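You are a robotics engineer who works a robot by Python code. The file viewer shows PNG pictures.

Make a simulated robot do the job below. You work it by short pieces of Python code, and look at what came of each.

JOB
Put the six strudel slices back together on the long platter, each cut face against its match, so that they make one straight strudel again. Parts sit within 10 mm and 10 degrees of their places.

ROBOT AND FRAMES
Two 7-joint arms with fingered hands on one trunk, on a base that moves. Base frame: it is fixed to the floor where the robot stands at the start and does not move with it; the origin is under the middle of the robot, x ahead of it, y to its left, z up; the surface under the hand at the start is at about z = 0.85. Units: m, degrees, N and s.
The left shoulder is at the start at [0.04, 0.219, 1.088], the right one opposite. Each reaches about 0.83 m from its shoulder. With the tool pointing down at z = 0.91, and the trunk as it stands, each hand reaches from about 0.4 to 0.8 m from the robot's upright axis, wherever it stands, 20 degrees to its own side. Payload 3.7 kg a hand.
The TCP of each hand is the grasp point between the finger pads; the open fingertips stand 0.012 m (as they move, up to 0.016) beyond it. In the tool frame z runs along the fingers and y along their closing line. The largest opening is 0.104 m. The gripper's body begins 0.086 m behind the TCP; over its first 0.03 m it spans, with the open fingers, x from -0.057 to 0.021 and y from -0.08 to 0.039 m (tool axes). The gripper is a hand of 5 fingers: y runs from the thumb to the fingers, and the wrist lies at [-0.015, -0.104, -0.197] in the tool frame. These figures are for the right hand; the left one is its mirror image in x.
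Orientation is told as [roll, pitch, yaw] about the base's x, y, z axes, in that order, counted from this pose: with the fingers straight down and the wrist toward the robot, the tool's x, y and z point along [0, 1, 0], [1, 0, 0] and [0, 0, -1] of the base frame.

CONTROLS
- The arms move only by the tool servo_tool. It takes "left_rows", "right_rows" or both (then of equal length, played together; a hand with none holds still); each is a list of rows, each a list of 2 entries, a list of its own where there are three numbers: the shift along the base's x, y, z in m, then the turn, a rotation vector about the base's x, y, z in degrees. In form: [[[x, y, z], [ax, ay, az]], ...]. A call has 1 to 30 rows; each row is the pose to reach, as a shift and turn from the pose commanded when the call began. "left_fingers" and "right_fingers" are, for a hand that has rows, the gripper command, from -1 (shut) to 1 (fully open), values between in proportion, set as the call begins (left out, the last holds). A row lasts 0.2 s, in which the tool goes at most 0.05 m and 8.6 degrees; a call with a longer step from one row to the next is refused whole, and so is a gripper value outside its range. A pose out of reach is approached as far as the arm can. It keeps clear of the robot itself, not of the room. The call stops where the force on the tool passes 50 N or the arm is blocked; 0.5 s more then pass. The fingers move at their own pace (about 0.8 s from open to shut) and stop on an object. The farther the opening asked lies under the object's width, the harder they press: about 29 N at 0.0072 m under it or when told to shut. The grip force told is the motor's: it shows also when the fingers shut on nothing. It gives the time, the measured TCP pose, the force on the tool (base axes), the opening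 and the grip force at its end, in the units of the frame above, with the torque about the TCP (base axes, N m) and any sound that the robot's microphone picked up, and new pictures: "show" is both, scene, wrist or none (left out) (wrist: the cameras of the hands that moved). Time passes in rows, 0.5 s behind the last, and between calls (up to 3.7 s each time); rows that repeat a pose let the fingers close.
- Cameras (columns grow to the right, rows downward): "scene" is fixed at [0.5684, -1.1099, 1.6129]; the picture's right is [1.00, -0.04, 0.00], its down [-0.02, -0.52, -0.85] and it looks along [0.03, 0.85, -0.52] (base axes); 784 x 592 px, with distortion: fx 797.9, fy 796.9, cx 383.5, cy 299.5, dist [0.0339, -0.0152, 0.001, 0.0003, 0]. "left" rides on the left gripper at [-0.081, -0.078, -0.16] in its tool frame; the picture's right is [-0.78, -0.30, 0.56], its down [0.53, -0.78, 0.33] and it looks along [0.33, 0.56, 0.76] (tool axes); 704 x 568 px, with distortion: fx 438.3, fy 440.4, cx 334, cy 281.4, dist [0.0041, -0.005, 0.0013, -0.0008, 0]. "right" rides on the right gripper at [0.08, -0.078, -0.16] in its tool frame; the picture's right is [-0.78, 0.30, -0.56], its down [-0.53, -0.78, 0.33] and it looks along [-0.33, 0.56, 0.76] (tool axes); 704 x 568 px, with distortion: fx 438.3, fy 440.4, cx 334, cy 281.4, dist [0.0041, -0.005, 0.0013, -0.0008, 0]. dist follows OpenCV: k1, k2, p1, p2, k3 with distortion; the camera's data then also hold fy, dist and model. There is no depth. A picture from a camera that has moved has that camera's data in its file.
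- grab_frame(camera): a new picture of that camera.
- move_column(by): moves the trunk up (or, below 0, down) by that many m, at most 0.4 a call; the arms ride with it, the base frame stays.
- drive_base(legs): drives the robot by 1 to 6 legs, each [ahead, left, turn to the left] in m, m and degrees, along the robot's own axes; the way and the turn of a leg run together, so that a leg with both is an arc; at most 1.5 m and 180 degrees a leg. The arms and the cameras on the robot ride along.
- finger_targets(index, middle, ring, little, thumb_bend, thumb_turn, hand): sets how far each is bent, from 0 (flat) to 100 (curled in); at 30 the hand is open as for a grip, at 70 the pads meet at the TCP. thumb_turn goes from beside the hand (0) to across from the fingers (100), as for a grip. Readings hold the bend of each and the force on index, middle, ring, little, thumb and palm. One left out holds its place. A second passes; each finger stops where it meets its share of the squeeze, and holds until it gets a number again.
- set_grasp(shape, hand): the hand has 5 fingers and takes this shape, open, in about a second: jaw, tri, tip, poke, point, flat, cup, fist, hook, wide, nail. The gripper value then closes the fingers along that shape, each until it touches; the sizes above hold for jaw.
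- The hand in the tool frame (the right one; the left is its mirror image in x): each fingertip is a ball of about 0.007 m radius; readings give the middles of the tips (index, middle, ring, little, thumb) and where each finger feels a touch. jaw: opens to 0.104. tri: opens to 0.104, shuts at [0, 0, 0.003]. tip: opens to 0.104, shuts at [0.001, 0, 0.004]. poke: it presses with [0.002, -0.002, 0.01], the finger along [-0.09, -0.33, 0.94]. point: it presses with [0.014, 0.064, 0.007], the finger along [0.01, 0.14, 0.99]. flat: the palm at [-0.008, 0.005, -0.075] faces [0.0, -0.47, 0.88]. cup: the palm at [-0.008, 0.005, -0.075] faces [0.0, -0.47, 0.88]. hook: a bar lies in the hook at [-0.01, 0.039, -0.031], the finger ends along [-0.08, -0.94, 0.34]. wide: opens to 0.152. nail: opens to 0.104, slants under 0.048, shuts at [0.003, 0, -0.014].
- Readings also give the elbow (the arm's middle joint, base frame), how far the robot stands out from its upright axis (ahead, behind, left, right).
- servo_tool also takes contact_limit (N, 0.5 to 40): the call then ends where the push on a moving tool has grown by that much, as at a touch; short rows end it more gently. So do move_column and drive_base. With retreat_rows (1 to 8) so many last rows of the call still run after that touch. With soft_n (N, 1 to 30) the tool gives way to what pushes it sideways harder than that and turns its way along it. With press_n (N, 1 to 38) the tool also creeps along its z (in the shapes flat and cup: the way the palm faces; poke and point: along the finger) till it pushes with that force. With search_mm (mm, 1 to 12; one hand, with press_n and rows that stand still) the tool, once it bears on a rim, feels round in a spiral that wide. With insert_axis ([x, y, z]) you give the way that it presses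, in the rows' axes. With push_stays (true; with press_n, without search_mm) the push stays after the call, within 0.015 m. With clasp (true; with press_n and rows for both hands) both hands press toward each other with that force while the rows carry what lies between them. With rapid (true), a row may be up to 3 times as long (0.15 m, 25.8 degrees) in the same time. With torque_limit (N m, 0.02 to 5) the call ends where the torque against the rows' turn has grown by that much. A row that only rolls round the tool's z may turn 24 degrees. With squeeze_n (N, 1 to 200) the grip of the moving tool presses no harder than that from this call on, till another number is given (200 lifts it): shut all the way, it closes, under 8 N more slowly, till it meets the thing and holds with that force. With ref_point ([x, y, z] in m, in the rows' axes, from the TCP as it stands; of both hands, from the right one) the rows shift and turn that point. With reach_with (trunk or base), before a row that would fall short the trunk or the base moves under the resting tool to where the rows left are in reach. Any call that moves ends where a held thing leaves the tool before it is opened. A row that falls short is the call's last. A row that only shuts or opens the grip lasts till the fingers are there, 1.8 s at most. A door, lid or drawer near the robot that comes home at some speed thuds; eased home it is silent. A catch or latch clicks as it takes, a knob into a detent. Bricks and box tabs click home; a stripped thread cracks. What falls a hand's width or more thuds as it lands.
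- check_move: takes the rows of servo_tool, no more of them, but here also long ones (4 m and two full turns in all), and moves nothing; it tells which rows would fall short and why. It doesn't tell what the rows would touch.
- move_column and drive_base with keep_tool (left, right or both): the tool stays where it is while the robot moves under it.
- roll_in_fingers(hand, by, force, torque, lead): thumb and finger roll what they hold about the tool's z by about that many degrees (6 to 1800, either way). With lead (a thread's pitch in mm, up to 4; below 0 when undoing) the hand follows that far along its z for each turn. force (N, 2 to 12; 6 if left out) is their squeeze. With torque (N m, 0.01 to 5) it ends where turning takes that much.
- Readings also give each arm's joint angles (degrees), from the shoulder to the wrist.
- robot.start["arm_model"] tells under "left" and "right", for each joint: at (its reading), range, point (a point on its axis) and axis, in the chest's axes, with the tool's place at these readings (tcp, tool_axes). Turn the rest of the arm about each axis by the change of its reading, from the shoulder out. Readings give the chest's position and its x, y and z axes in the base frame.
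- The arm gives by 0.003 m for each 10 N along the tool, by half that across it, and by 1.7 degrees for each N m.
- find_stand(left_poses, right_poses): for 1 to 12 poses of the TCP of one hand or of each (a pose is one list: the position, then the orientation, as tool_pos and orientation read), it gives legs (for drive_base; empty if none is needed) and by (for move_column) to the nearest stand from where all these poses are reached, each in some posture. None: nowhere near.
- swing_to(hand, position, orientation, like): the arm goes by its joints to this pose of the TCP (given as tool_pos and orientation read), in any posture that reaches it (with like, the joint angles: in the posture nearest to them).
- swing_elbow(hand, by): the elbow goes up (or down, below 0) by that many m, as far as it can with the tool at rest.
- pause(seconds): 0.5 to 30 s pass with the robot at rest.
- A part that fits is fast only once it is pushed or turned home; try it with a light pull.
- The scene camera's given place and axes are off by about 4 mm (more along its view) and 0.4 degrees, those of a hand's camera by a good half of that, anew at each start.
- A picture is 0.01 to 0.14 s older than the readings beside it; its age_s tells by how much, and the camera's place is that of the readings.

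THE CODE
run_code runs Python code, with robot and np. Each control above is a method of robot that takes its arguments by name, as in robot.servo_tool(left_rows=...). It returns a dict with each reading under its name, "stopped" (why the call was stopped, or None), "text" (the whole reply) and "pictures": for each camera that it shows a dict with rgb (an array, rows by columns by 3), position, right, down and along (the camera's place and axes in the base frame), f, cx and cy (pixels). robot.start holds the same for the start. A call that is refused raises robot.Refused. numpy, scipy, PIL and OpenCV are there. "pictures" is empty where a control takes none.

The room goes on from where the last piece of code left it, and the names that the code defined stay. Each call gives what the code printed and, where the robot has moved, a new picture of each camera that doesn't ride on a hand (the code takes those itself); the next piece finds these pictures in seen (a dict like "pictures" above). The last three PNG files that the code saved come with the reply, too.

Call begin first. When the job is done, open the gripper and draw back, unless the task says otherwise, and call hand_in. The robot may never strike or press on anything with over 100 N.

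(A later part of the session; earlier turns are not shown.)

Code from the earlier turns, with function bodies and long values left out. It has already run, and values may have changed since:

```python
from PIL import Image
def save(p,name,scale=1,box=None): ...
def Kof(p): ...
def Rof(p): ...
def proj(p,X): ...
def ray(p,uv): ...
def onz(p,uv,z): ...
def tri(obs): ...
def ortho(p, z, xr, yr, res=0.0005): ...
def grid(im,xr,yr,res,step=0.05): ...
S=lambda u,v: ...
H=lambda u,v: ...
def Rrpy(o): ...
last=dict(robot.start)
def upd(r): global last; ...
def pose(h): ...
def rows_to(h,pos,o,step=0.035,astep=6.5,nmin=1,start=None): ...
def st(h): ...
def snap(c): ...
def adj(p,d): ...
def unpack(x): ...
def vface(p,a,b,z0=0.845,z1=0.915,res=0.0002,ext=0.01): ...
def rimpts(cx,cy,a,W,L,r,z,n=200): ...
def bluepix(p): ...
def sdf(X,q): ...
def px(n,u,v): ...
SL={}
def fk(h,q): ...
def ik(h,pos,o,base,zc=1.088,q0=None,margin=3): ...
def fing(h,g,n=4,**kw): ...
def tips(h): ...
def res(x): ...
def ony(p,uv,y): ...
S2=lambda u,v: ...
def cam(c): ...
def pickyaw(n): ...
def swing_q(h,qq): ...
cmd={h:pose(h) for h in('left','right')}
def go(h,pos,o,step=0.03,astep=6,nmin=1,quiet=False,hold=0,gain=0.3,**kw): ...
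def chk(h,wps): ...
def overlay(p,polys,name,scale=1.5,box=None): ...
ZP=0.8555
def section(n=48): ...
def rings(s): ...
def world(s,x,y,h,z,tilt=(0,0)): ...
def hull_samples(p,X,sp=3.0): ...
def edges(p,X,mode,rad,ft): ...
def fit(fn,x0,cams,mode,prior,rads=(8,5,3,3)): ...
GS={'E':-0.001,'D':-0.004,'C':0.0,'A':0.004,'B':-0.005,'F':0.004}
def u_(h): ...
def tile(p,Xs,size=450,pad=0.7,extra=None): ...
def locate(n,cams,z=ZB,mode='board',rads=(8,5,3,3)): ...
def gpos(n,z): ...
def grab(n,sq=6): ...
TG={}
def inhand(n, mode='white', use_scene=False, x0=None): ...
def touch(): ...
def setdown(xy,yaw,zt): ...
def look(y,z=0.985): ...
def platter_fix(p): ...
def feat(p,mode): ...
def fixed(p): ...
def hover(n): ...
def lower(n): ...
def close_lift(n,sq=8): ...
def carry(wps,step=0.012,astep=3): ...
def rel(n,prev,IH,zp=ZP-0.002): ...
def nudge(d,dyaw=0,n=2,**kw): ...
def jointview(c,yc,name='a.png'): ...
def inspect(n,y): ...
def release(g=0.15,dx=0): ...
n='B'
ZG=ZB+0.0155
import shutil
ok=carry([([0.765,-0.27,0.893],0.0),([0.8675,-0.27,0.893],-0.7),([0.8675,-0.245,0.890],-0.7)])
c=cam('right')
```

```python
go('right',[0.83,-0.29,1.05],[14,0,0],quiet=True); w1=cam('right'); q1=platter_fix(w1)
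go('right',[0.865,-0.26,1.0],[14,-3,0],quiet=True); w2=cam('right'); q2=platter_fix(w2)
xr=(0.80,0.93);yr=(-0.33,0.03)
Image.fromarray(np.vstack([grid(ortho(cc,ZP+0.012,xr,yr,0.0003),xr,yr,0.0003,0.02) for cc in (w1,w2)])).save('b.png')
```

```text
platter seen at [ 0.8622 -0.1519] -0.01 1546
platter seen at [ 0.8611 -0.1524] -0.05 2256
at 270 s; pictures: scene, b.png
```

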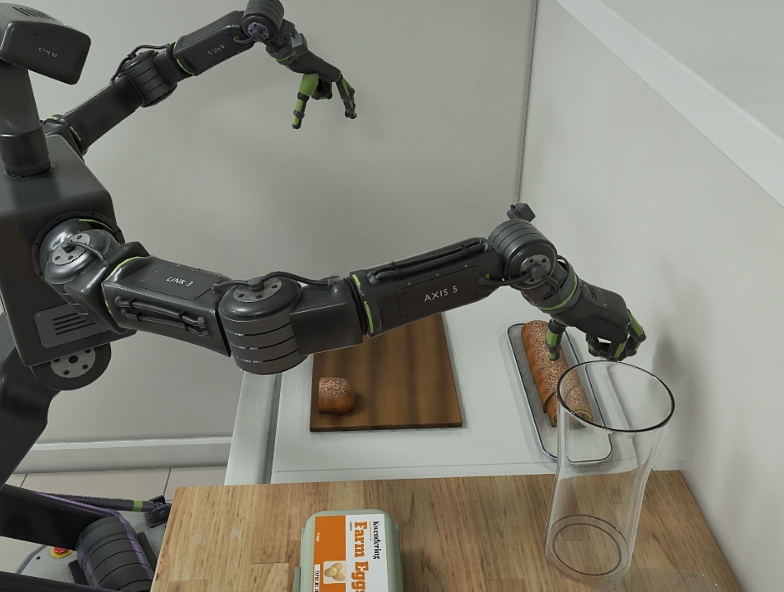

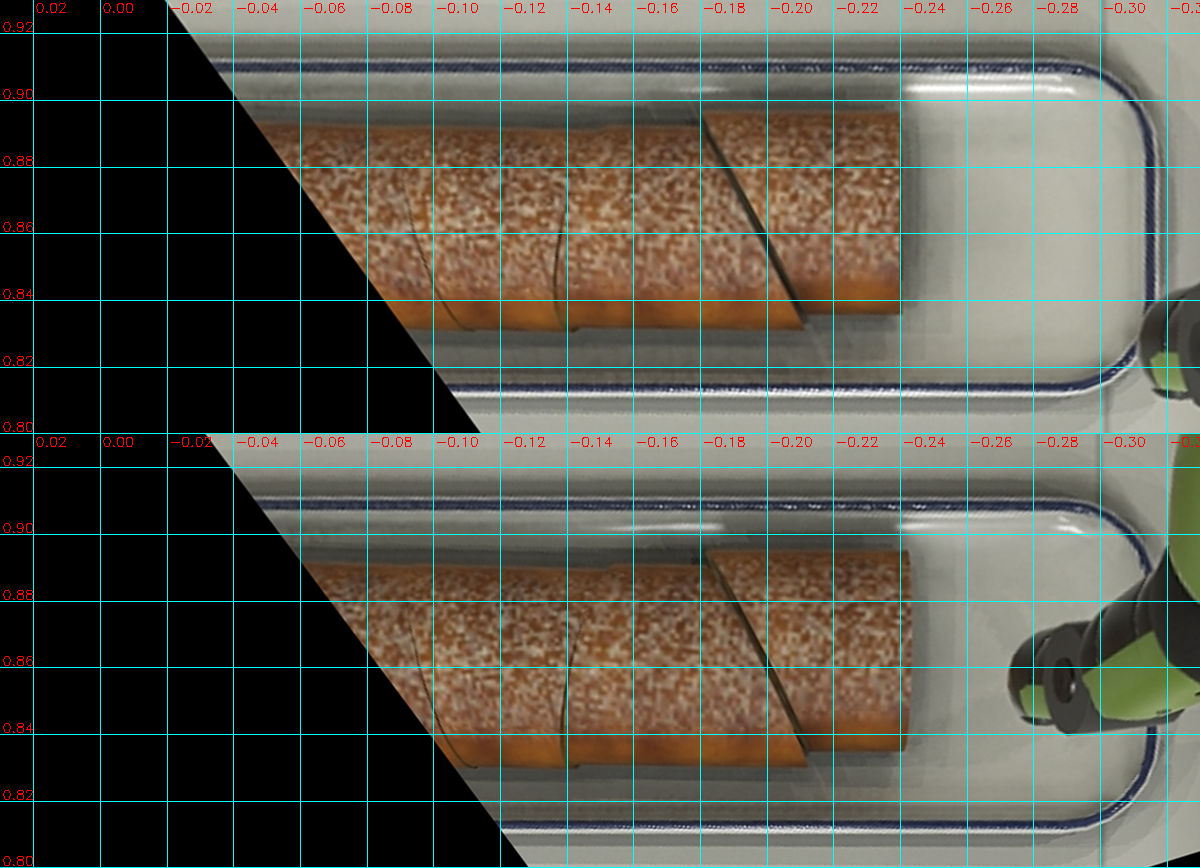

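```python
PC=np.array([0.8616,-0.1520]); PH=90.0
go('right',[0.863,-0.219,0.93],[0,0,0],right_fingers=0.3,quiet=True)
go('right',[0.863,-0.219,0.880],[0,0,0],step=0.005,contact_limit=2.5); touch()
if not last['stopped']:
    nudge([-0.0075,0,0],hold=2); touch()
c=cam('right'); jointview(fixed(c),-0.205,'a.png')
```

```text
right pos [0.8618, -0.2196, 0.8803] o [0.2, -0.1, 0.1] F [0.9, -0.4, 0.1] gap 0.0667 gf 0.1 ff [0.0, 0.0, 0.0, 0.0, 0.1, 0.0] 
   q [109.2, 63.6, -122.8, 64.0, 83.1, -47.9, 36.9] elb [0.4894, -0.3499, 1.1246] stopped None t 273.6
   gap 0.0667 ff [0.0, 0.0, 0.0, 0.0, 0.1, 0.0] tips [[8.9, 40.0, 4.0], [-7.8, 41.0, 4.1], [-1.2, -41.8, 2.8]] []
right pos [0.8554, -0.2194, 0.8819] o [-0.2, 0.0, 0.0] F [0.8, 0.3, -0.4] gap 0.0668 gf 0.1 ff [0.3, 0.1, 0.0, 0.1, 0.0, 0.0] 
   q [110.3, 64.9, -123.1, 66.9, 80.9, -48.9, 38.9] elb [0.4847, -0.356, 1.1255] stopped None t 275.2
   gap 0.0668 ff [0.3, 0.1, 0.0, 0.1, 0.0, 0.0] tips [[8.6, 41.0, 3.9], [-7.8, 41.0, 4.1], [-1.2, -41.8, 2.8]] []
platter seen at [ 0.8605 -0.1521] 0.02 3602
at 275 s; pictures: scene, a.png
```

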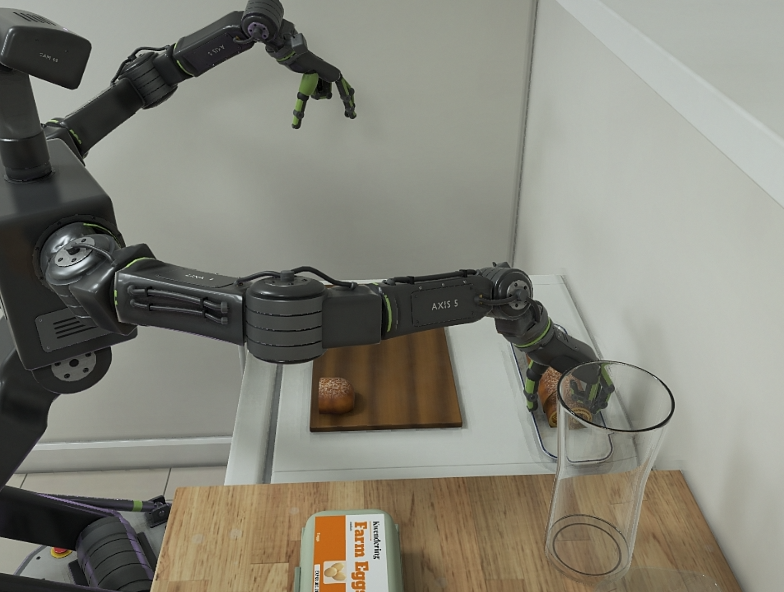

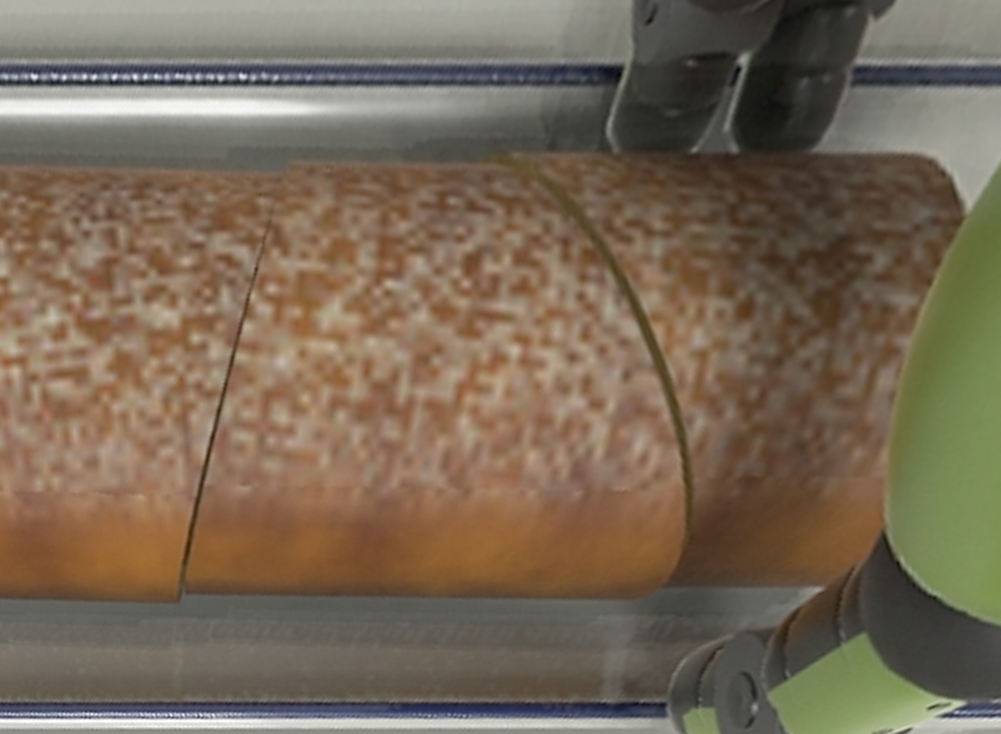

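```python
nudge([-0.0013,0,0],hold=2); touch()
nudge([0.006,0,0],quiet=True)
p,R=cmd['right']; go('right',[p[0],p[1],0.94],R,step=0.01,quiet=True)
l=inspect('B',-0.245)
n='F'; GS['F']=0.007
print(chk('right',[([0.68,-0.2,0.98],[0,0,45]),(gpos(n,0.97),[0,0,pickyaw(n)]),(gpos(n,ZG),[0,0,pickyaw(n)])]))
for s_ in (0.97,ZG):
    e,q,pts=ik('right',gpos(n,s_),[0,0,pickyaw(n)],(0.0724,-0.016,30.4),q0=[85,100,-95,119,121,-55,-50]); print(e,q.round(),pts[3].round(3),pts[5].round(3))
```

```text
right pos [0.8544, -0.2183, 0.88] o [-0.2, 0.0, 0.0] F [0.3, 0.1, 1.1] gap 0.0668 gf 0.1 ff [0.3, 0.0, 0.0, 0.1, 0.0, 0.0] 
   q [110.4, 65.0, -123.1, 67.4, 80.5, -48.9, 39.3] elb [0.4839, -0.3555, 1.1272] stopped None t 276.2
   gap 0.0668 ff [0.3, 0.0, 0.0, 0.1, 0.0, 0.0] tips [[8.6, 41.0, 3.9], [-7.8, 41.0, 4.1], [-1.2, -41.8, 2.8]] []
platter seen at [ 0.8613 -0.1526] -0.08 2663
B [ 0.8615 -0.2181 90.0111] 0.4947822840117122 98 vs plan mm [-4.88    2.5443]
every row is in reach
1.6802874071359128e-05 [ 94. 103. -78. 119. 121. -76. -40.] [ 0.331 -0.482  1.089] [ 0.536 -0.286  1.167]
2.9174243370697962e-05 [ 87. 105. -91. 121. 116. -60. -50.] [ 0.321 -0.485  1.092] [ 0.536 -0.286  1.072]
at 281 s; pictures: scene, b.png
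```

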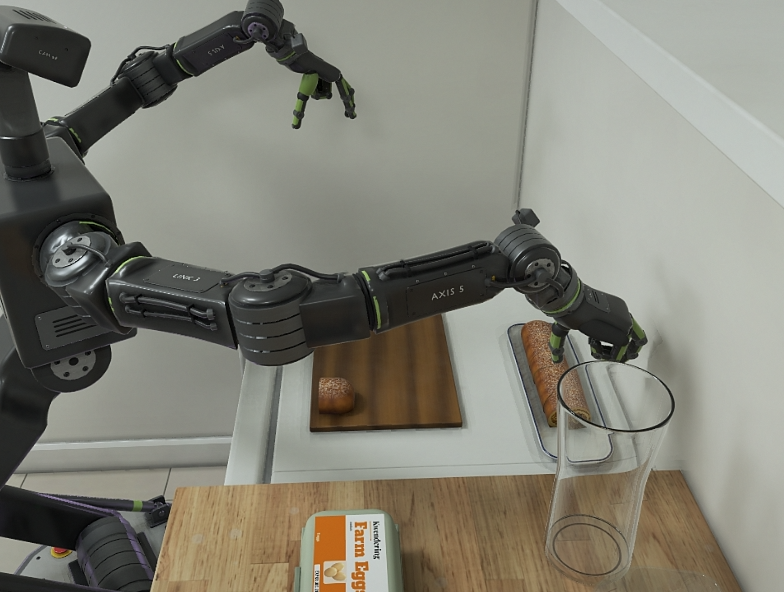

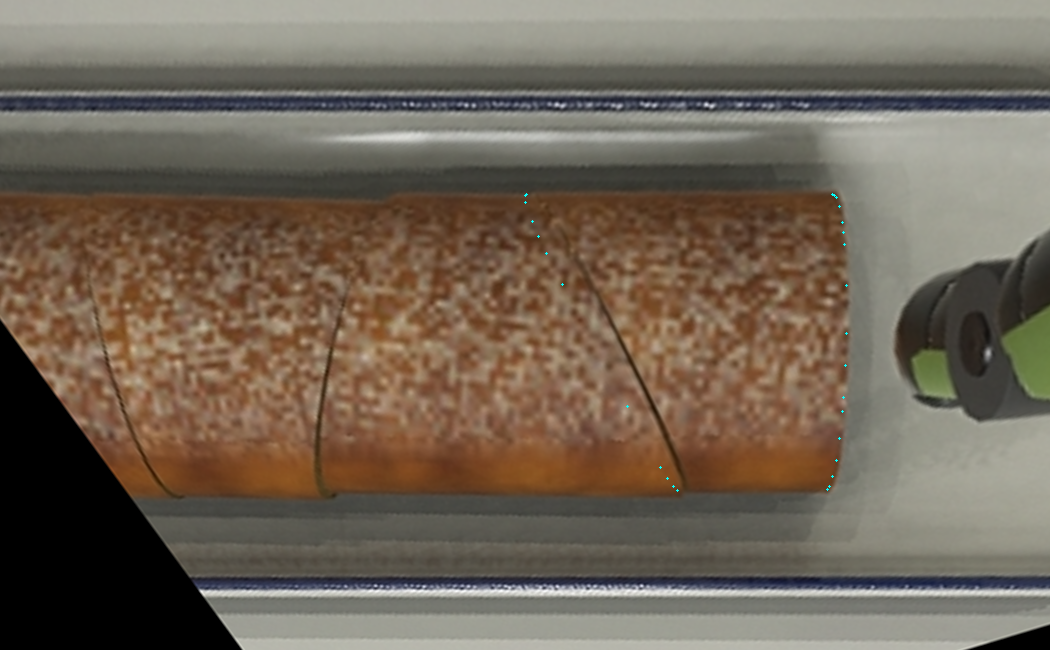

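```python
GS['F']=0.0095
go('right',[0.68,-0.2,0.98],[0,0,45],quiet=True)
xs=hover(n); shutil.copy('a.png','c.png')
x=np.mean(xs,0); SL[n]['c']=x[:2]; SL[n]['h']=x[2]
x=lower(n)
```

```text
right pos [0.5218, -0.1819, 0.9256] o [0.1, 0.1, 88.0] F [-0.2, -0.2, 0.1] gap 0.077 gf 0.1 ff [0.1, 0.0, 0.0, 0.0, 0.0, 0.0] 
   q [127.5, 106.5, -112.9, 122.3, 111.8, -77.8, -39.1] elb [0.329, -0.4806, 1.042] stopped None t 285.6
  gap 0.077 bend [40.0, 40.0, 95.0, 96.0, 40.0, 99.0] tips [[9, 46, 4], [-8, 46, 4], [-25, -7, -55], [-36, -8, -62], [0, -46, 3]]
F at [  0.5294  -0.1807 177.5007] shift [-2.0652  0.9758] -0.6 res 0.48 99
F at [  0.5296  -0.1808 177.6684] shift [-1.8563  0.7983] -0.4 res 0.5 99
right pos [0.5197, -0.1803, 0.8763] o [0.0, 0.1, 87.4] F [0.0, 1.0, -0.7] gap 0.077 gf 0.0 ff [0.0, 0.0, 0.1, 0.0, 0.0, 0.0] 
   q [124.0, 108.7, -119.2, 123.3, 107.5, -70.4, -42.8] elb [0.3191, -0.4818, 1.0331] stopped None t 288.1
F at [  0.529   -0.1801 177.203 ] shift [-0.4381  0.6834] -0.4 res 0.47 87
tips in slice frame
 [[ 18.9 -45.8  12.9]
 [  1.6 -45.7  12.2]
 [  9.2  47.2  14. ]]
finger side -25.2 25.2 thumb side -25.2 25.2
at 288 s; pictures: scene, c.png, a.png
```

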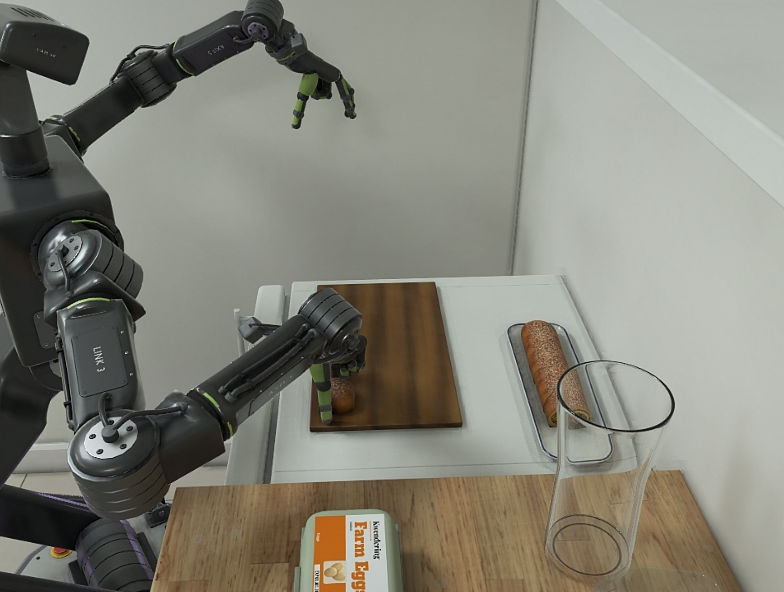

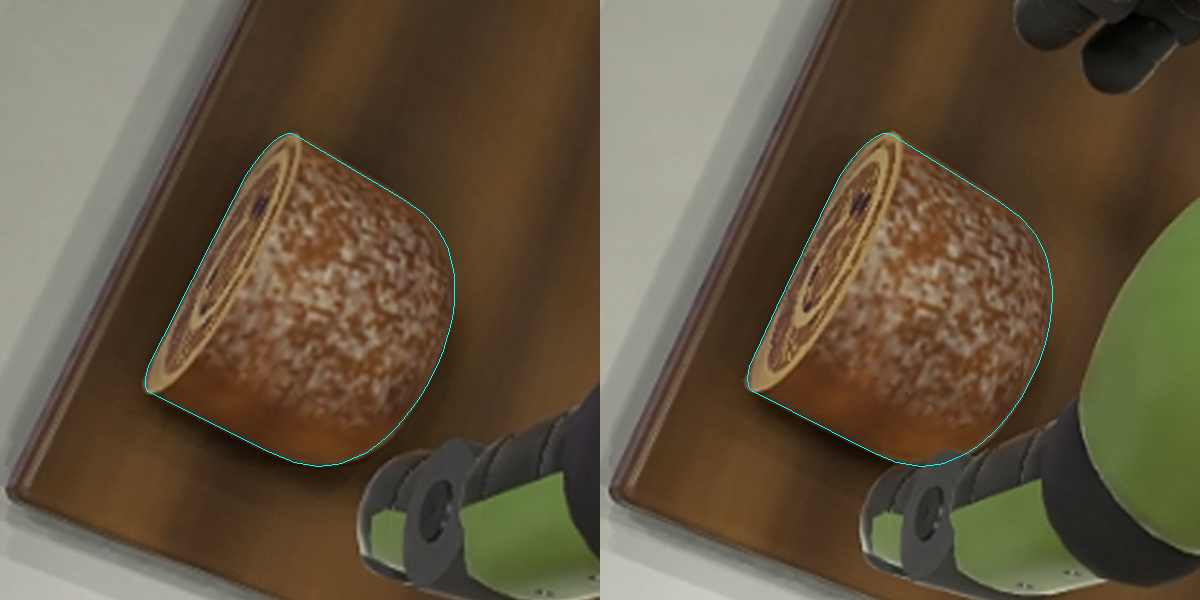

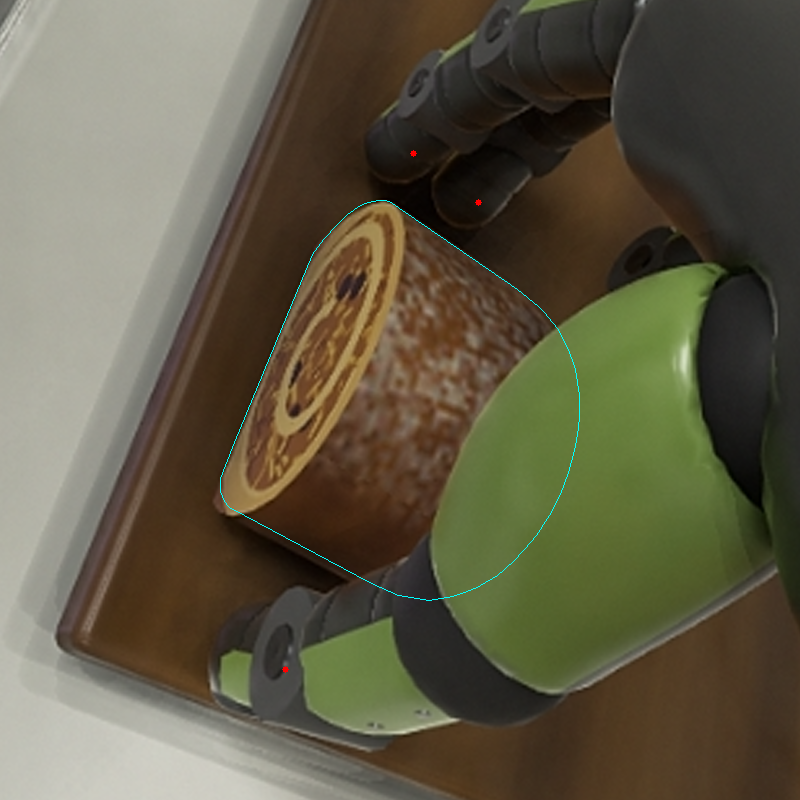

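```python
nudge([0,0,-0.0007],quiet=True)
close_lift(n,7)
go('right',gpos(n,0.888),[0,0,pickyaw(n)],step=0.004,quiet=True)
r=upd(robot.swing_elbow(hand='right',by=0.05)); st('right'); touch()
```

```text
gap 0.0524 ff [3.3, 3.2, 0.0, 0.0, 6.6, 0.0] tips [[6.8, 32.7, 3.9], [-7.8, 33.2, 4.1], [-0.5, -34.7, 4.0]] ['right_touch: [[0.0087, 0.0277, 0.0029], [-0.0078, 0.0281, 0.0015], -, -, [-0.0004, -0.0305, 0.0023]]']
   gap 0.0524 ff [3.1, 3.3, 0.0, 0.1, 6.7, 0.0] tips [[6.8, 32.7, 3.9], [-7.8, 33.2, 4.1], [-0.5, -34.7, 4.0]] ['right_touch: [[0.0087, 0.0276, 0.0027], [-0.0081, 0.0277, 0.0023], -, -, [0.0006, -0.0297, 0.0018]]']
[-0.19, 0.12, -0.39]
   gap 0.0524 ff [3.2, 3.3, 0.0, 0.0, 6.7, 0.1] tips [[6.8, 32.7, 3.9], [-7.8, 33.2, 4.1], [-0.5, -34.7, 4.0]] ['right_touch: [[0.0095, 0.0283, 0.003], [-0.0083, 0.0271, 0.0024], -, -, [0.0004, -0.03, 0.0027]]']
right pos [0.5194, -0.1799, 0.8894] o [0.0, 0.1, 87.5] F [-0.7, 0.1, -0.5] gap 0.0526 gf 6.9 ff [3.2, 3.3, 0.0, 0.0, 6.7, 0.0] 
   q [100.5, 106.0, -100.1, 123.3, 112.8, -63.9, -45.2] elb [0.3186, -0.4895, 1.0811] stopped None t 298.2
   gap 0.0526 ff [3.2, 3.3, 0.0, 0.0, 6.7, 0.0] tips [[6.8, 32.7, 3.9], [-7.8, 33.2, 4.1], [-0.5, -34.7, 4.0]] ['right_touch: [[0.009, 0.028, 0.0036], [-0.0078, 0.0285, 0.0022], -, -, [0.0004, -0.0303, 0.0021]]']
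at 298 s; pictures: scene, a.png
```

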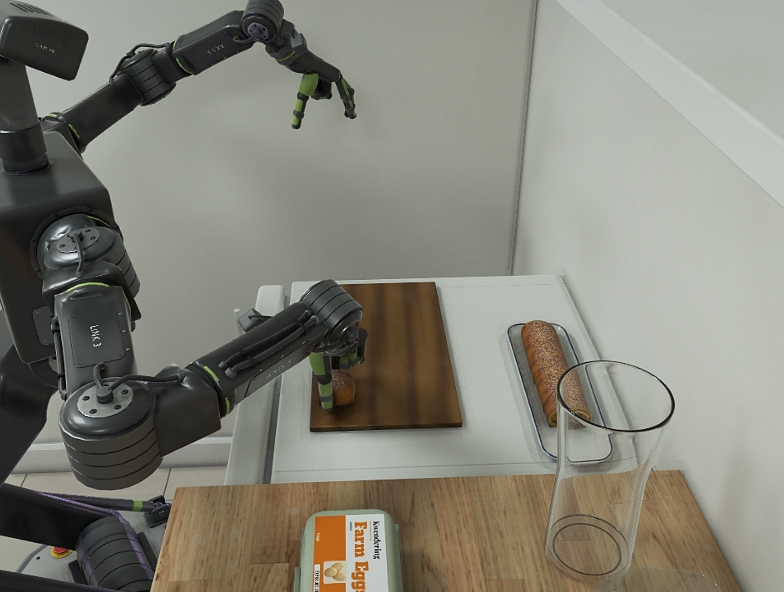

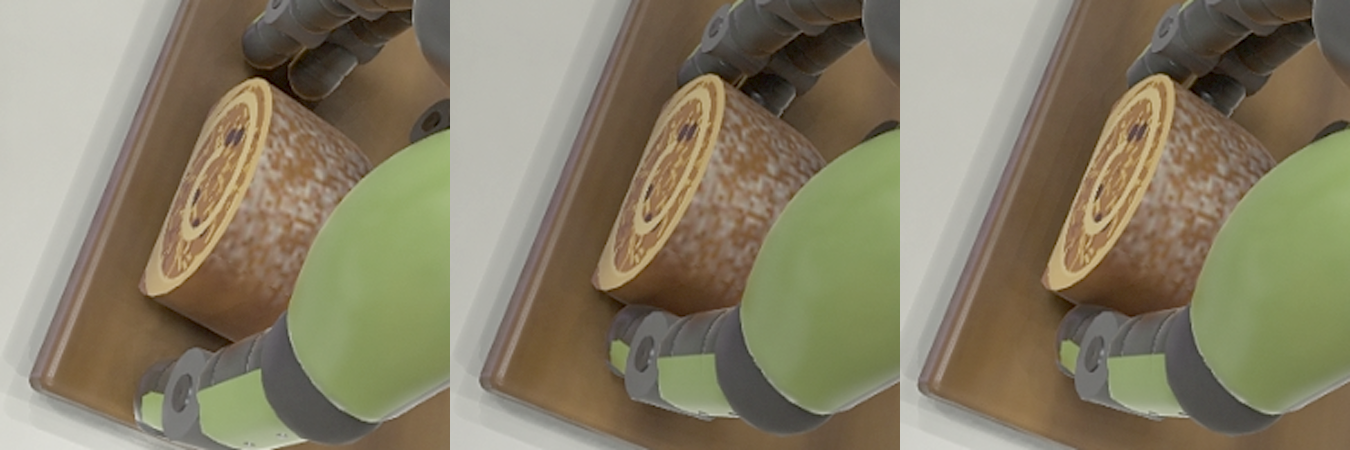

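```python
ok=carry([([0.66,-0.13,0.888],45),([0.755,-0.17,0.890],0)])
if ok: IH=inhand(n,use_scene=False,x0=[-GS[n],-0.001,0,0.015,0,0])
if ok and last['right_finger_gap']>0.050:
    yw=-float(np.clip(IH[2],-2,2))*0.7; X=0.8615-IH[1]
    ok=carry([([0.765,-0.273,0.894],yw),([X,-0.273,0.894],yw),([X,-0.266,0.888],yw)])
    if ok:
        go('right',[X,-0.2655,0.8735],[0,0,yw],step=0.003,contact_limit=2.5); touch()
        c=cam('right'); jointview(fixed(c),-0.245,'b.png')
```

```text
right pos [0.7545, -0.1706, 0.8907] o [0.1, 0.1, 0.0] F [0.3, -0.5, -0.4] gap 0.0527 gf 6.7 ff [3.2, 3.5, 0.0, 0.0, 6.8, 0.0] 
   q [92.5, 76.7, -95.2, 98.1, 59.0, -65.6, 59.3] elb [0.453, -0.4009, 1.1032] stopped None t 305.2
   gap 0.0527 ff [3.2, 3.5, 0.0, 0.0, 6.8, 0.0] tips [[7.9, 32.5, 4.0], [-9.4, 33.7, 3.3], [-0.5, -34.7, 4.0]] ['right_touch: [[0.0076, 0.0284, 0.0023], [-0.0085, 0.0279, 0.0027], -, -, [0.0006, -0.0299, 0.0022]]']
in hand [-0.0101 -0.0002 -0.7151  0.0149 -0.0613 -0.0374] res 0.19 57
right pos [0.8614, -0.2665, 0.8863] o [0.1, -0.1, 0.7] F [-0.7, -0.4, -0.3] gap 0.0524 gf 7.5 ff [3.8, 3.0, 0.0, 0.0, 6.8, 0.0] 
   q [87.9, 69.8, -90.6, 61.5, 74.7, -53.1, 27.0] elb [0.4765, -0.3741, 1.098] stopped None t 310.5
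   gap 0.0524 ff [3.8, 3.0, 0.0, 0.0, 6.8, 0.0] tips [[8.8, 32.4, 4.2], [-8.9, 33.3, 4.9], [1.2, -35.1, 3.1]] ['right_touch: [[0.0092, 0.0288, 0.0026], [-0.0089, 0.0281, 0.0009], -, -, [0.0016, -0.0297, 0.0018]]']
right pos [0.8617, -0.2655, 0.8735] o [0.1, -0.1, 0.7] F [0.2, 1.1, -0.6] gap 0.0523 gf 6.9 ff [3.5, 3.4, 0.1, 0.1, 7.1, 0.0] 
   q [86.0, 69.6, -90.7, 61.2, 74.7, -51.2, 27.6] elb [0.4796, -0.372, 1.0951] stopped None t 312.0
   gap 0.0523 ff [3.5, 3.4, 0.1, 0.1, 7.1, 0.0] tips [[8.8, 32.4, 4.2], [-8.9, 33.3, 4.9], [-0.6, -34.6, 2.7]] ['right_touch: [[0.0087, 0.0281, 0.0023], [-0.0092, 0.0272, 0.0019], -, -, [0.0005, -0.0299, 0.0024]]']
platter seen at [ 0.8607 -0.1519] -0.05 3827
at 312 s; pictures: scene, a.png, b.png
```

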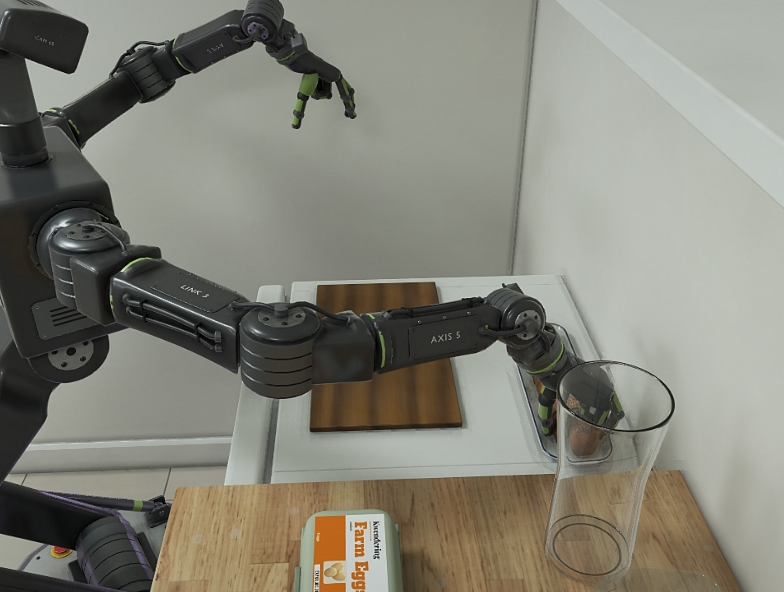

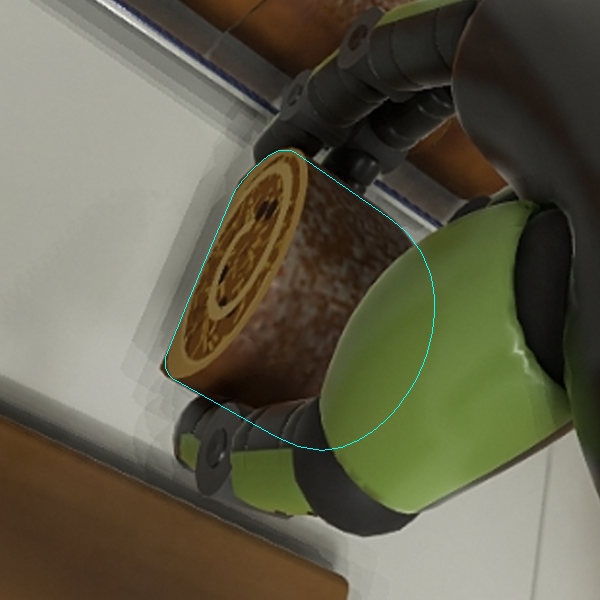

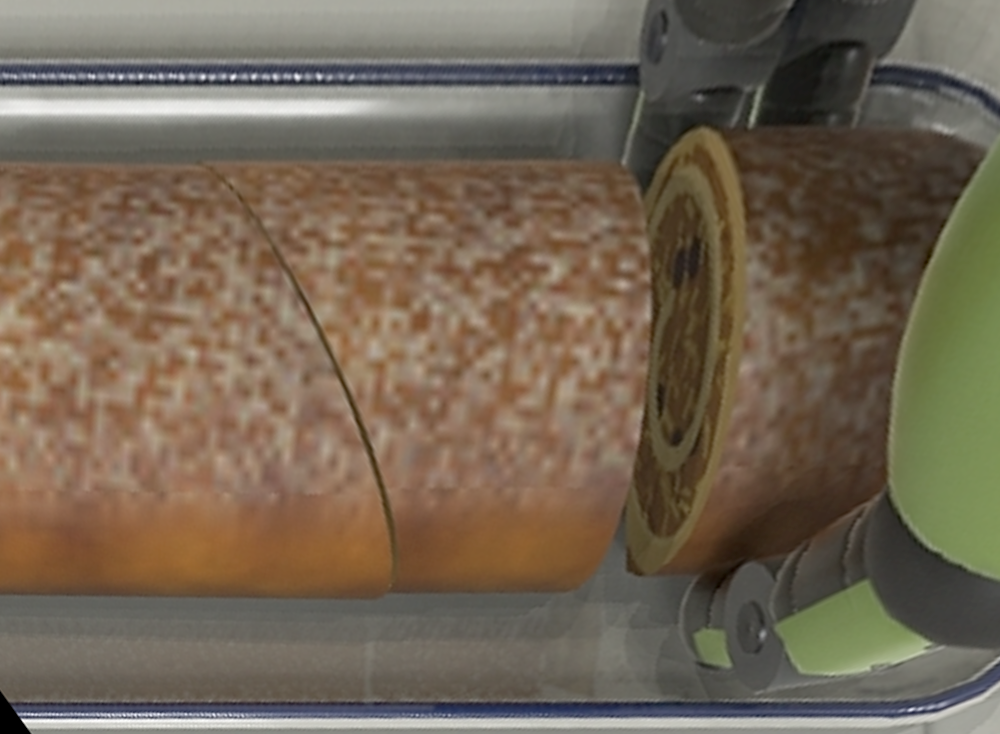

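```python
nudge([-0.001,0.0075,-0.003],0,hold=3); touch(); print(last.get('right_mean force'))
c=cam('right'); jointview(fixed(c),-0.245,'b.png')
```

```text
right pos [0.8608, -0.258, 0.872] o [0.1, -0.1, 0.7] F [0.2, 0.5, -1.2] gap 0.0523 gf 6.9 ff [3.5, 3.4, 0.0, 0.1, 7.1, 0.0] 
   q [85.7, 69.3, -90.8, 61.9, 73.8, -51.2, 29.0] elb [0.4771, -0.369, 1.0962] stopped None t 313.9
   gap 0.0523 ff [3.5, 3.4, 0.0, 0.1, 7.1, 0.0] tips [[8.8, 32.4, 4.2], [-8.9, 33.3, 4.9], [-0.6, -34.6, 2.7]] ['right_touch: [[0.0085, 0.028, 0.0025], [-0.0092, 0.0278, 0.0018], -, -, [0.0002, -0.0297, 0.0021]]']
[-0.12, 0.15, -0.84]
platter seen at [ 0.8601 -0.1522] 0.11 3976
at 314 s; pictures: scene, b.png
```

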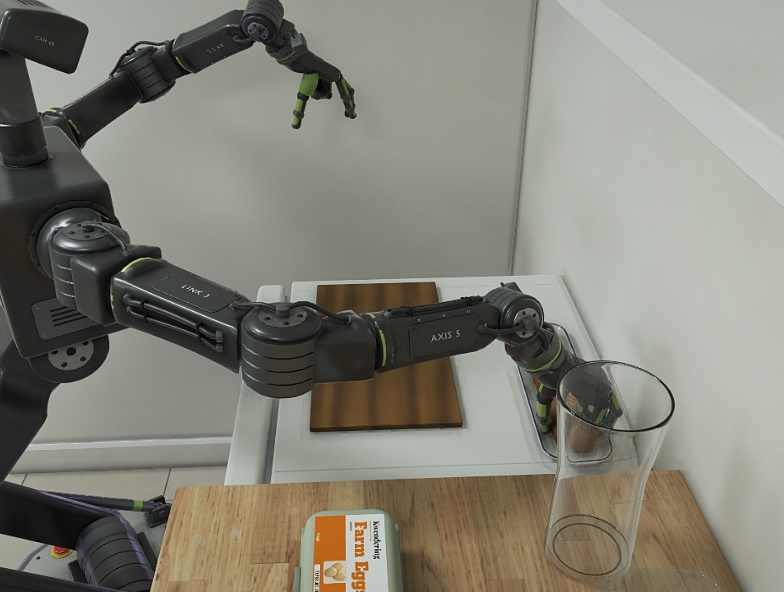

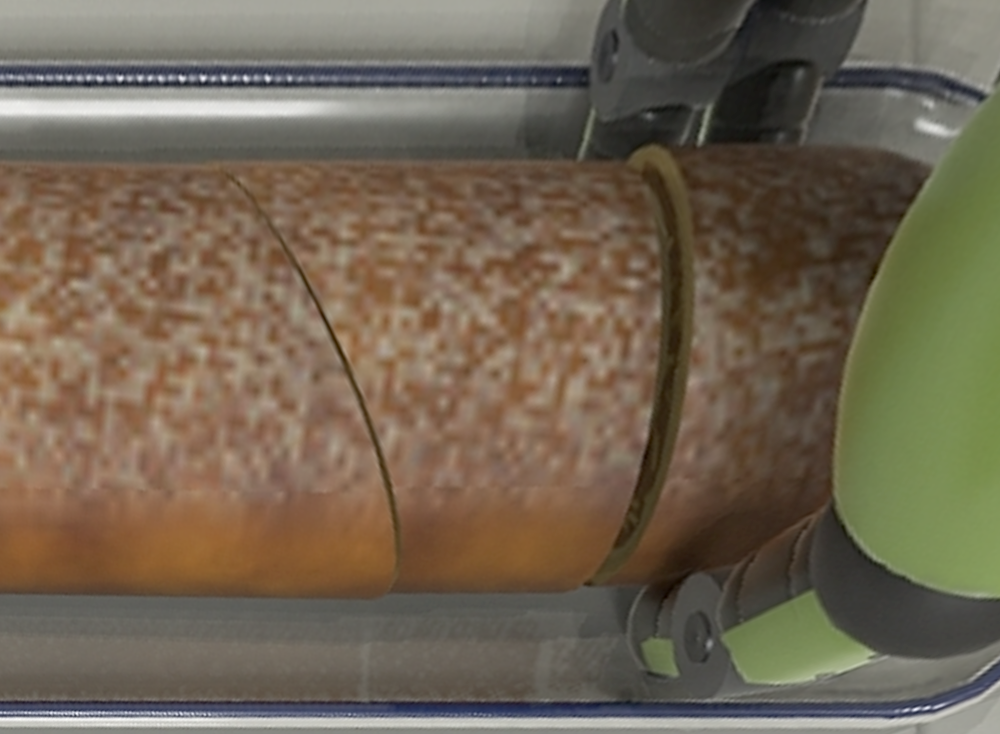

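```python
nudge([-0.0003,0.0014,-0.0014],0,hold=3); touch(); print(last.get('right_mean force'))
c=cam('right'); jointview(fixed(c),-0.245,'a.png')
print(last['right_bend'])
upd(robot.finger_targets(hand='right',index=47.5,middle=47.5)); touch()
c=cam('right'); jointview(fixed(c),-0.245,'b.png')
```

```text
right pos [0.8614, -0.2576, 0.8695] o [0.1, -0.1, 0.7] F [-0.8, -0.1, -1.1] gap 0.0523 gf 6.9 ff [3.4, 3.4, 0.0, 0.1, 7.1, 0.1] 
   q [85.6, 69.2, -90.8, 62.1, 73.6, -51.1, 29.5] elb [0.4777, -0.3706, 1.0971] stopped None t 315.1
   gap 0.0523 ff [3.4, 3.4, 0.0, 0.1, 7.1, 0.1] tips [[8.8, 32.4, 4.2], [-8.9, 33.3, 4.9], [-0.6, -34.6, 2.7]] ['right_touch: [[0.0084, 0.0286, 0.0016], [-0.0089, 0.0283, 0.0015], -, -, [0.0008, -0.0305, 0.0017]]']
[0.07, -0.14, -0.71]
platter seen at [ 0.8609 -0.1502] 0.09 4131
[50.0, 50.0, 100.0, 100.0, 50.0, 100.0]
   gap 0.058 ff [0.2, 0.0, 0.1, 0.0, 0.6, 0.0] tips [[9.5, 37.0, 3.8], [-9.1, 36.9, 4.0], [-0.6, -34.6, 2.7]] ['right_touch: [-, -, -, -, [0.0028, -0.037, 0.0106]]']
platter seen at [ 0.8602 -0.1528] 0.18 4035
at 316 s; pictures: scene, a.png, b.png
```

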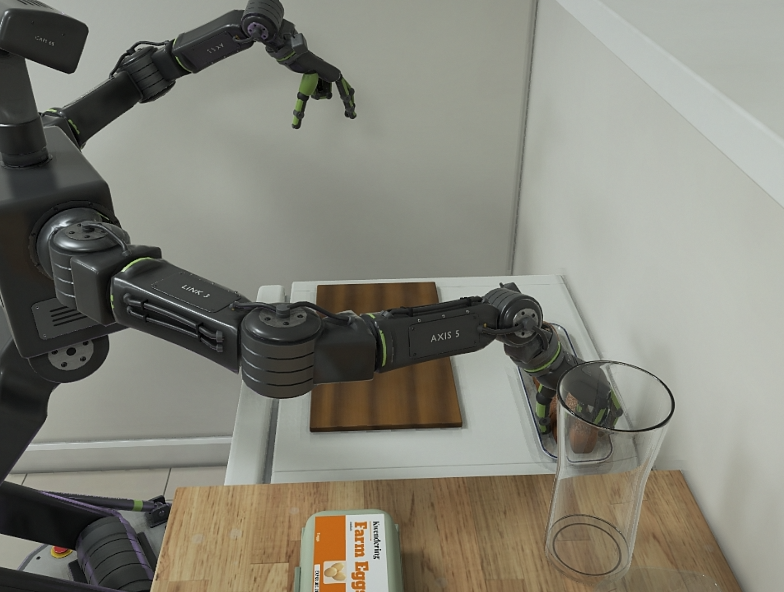

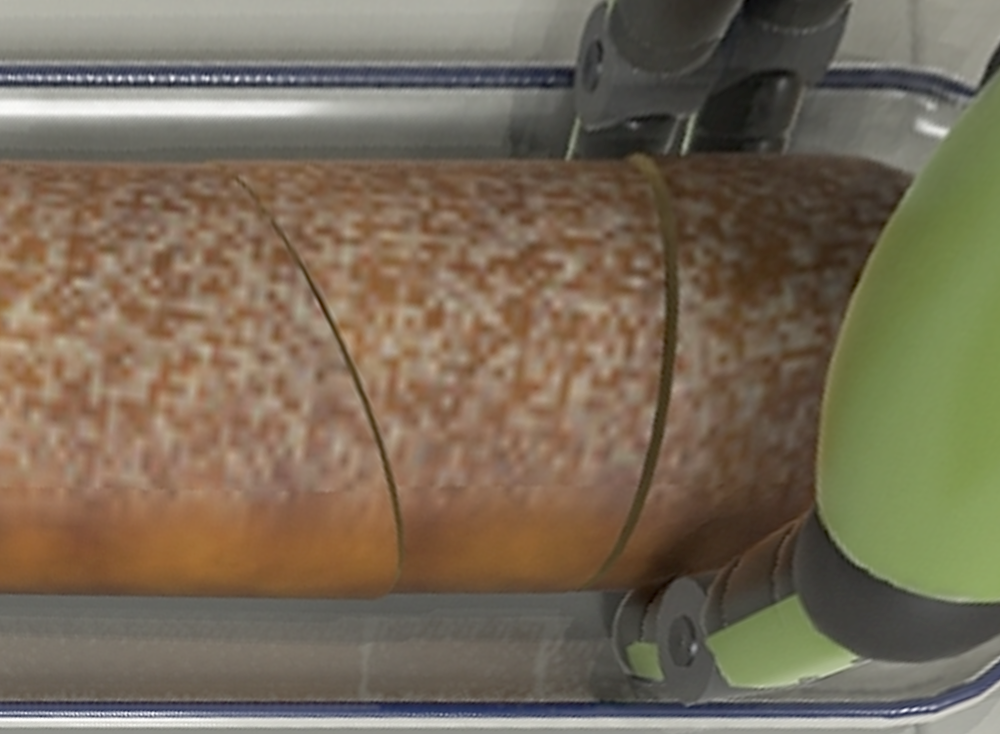

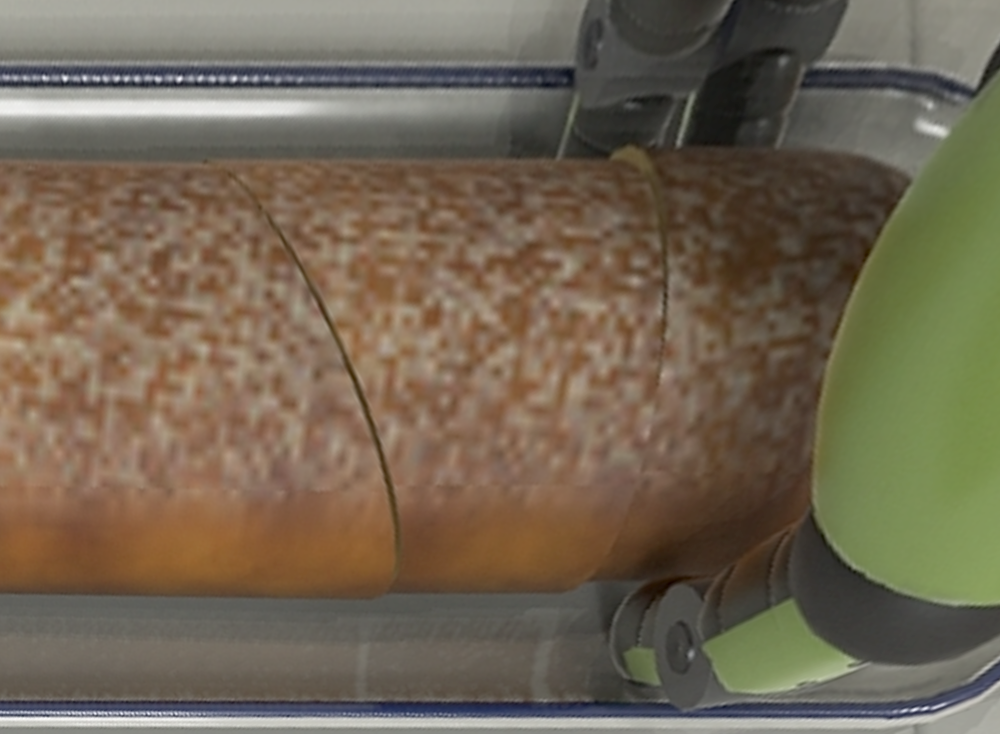

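```python
p,R=cmd['right']
go('right',[p[0],p[1],0.881],R,step=0.003,quiet=True); touch()
p,R=cmd['right']
go('right',[p[0],p[1],0.881],[0,0,0],right_fingers=0.3,hold=3,quiet=True); touch()
go('right',[0.8555,-0.259,0.8805],[0,0,0],step=0.0015,contact_limit=2.5,hold=2); touch()
c=cam('right'); jointview(fixed(c),-0.245,'b.png')
```

```text
gap 0.0576 ff [0.0, 0.1, 0.0, 0.0, 0.0, 0.0] tips [[7.2, 37.3, 4.4], [-10.9, 36.8, 3.4], [-0.6, -34.6, 2.7]] []
   gap 0.0675 ff [0.0, 0.0, 0.0, 0.0, 0.0, 0.0] tips [[9.2, 40.3, 3.9], [-9.0, 40.8, 3.6], [0.6, -41.1, 3.4]] []
right pos [0.8556, -0.2599, 0.8811] o [-0.1, 0.0, -0.2] F [0.1, 0.3, -0.1] gap 0.0675 gf 0.1 ff [0.0, 0.0, 0.0, 0.0, 0.0, 0.1] 
   q [86.7, 70.3, -90.2, 64.3, 72.1, -53.4, 31.0] elb [0.4744, -0.3749, 1.0989] stopped None t 319.6
   gap 0.0675 ff [0.0, 0.0, 0.0, 0.0, 0.0, 0.1] tips [[9.2, 40.3, 3.9], [-9.0, 40.8, 3.6], [0.6, -41.1, 3.4]] []
platter seen at [ 0.8597 -0.1523] 0.14 3039
at 320 s; pictures: scene, b.png
```

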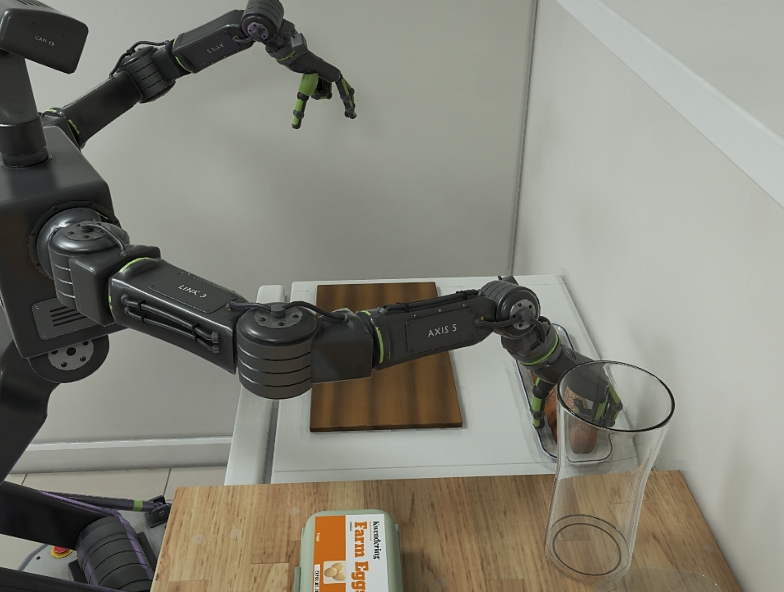

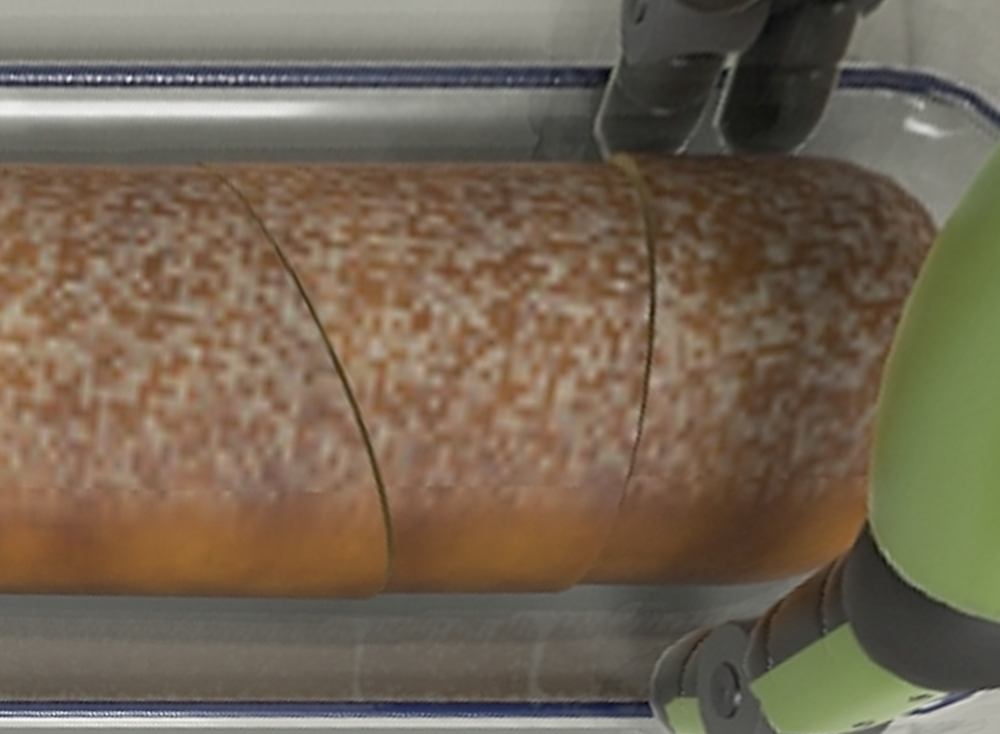

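```python
nudge([-0.001,0,0],hold=2,quiet=True)
nudge([0.006,0,0],quiet=True)
p,R=cmd['right']; go('right',[p[0],p[1],0.95],R,step=0.01,quiet=True)
FV=[]
for pos,o in [([0.86,-0.28,1.02],[14,-3,0]),([0.85,-0.17,1.02],[14,-3,0]),([0.78,-0.25,1.10],[6,0,0])]:
    go('right',pos,o,quiet=True); FV.append(fixed(cam('right')))
xr=(0.80,0.925);yr=(-0.33,0.03)
Image.fromarray(np.vstack([ortho(cc,ZP+0.012,xr,yr,0.0003) for cc in FV])).save('b.png')
save(FV[2],'a.png',1.5)
```

```text
platter seen at [ 0.863  -0.1527] -0.11 1923
platter seen at [ 0.8603 -0.1512] 0.01 2466
platter seen at [ 0.8632 -0.153 ] -0.14 1007
at 328 s; pictures: scene, b.png, a.png
```

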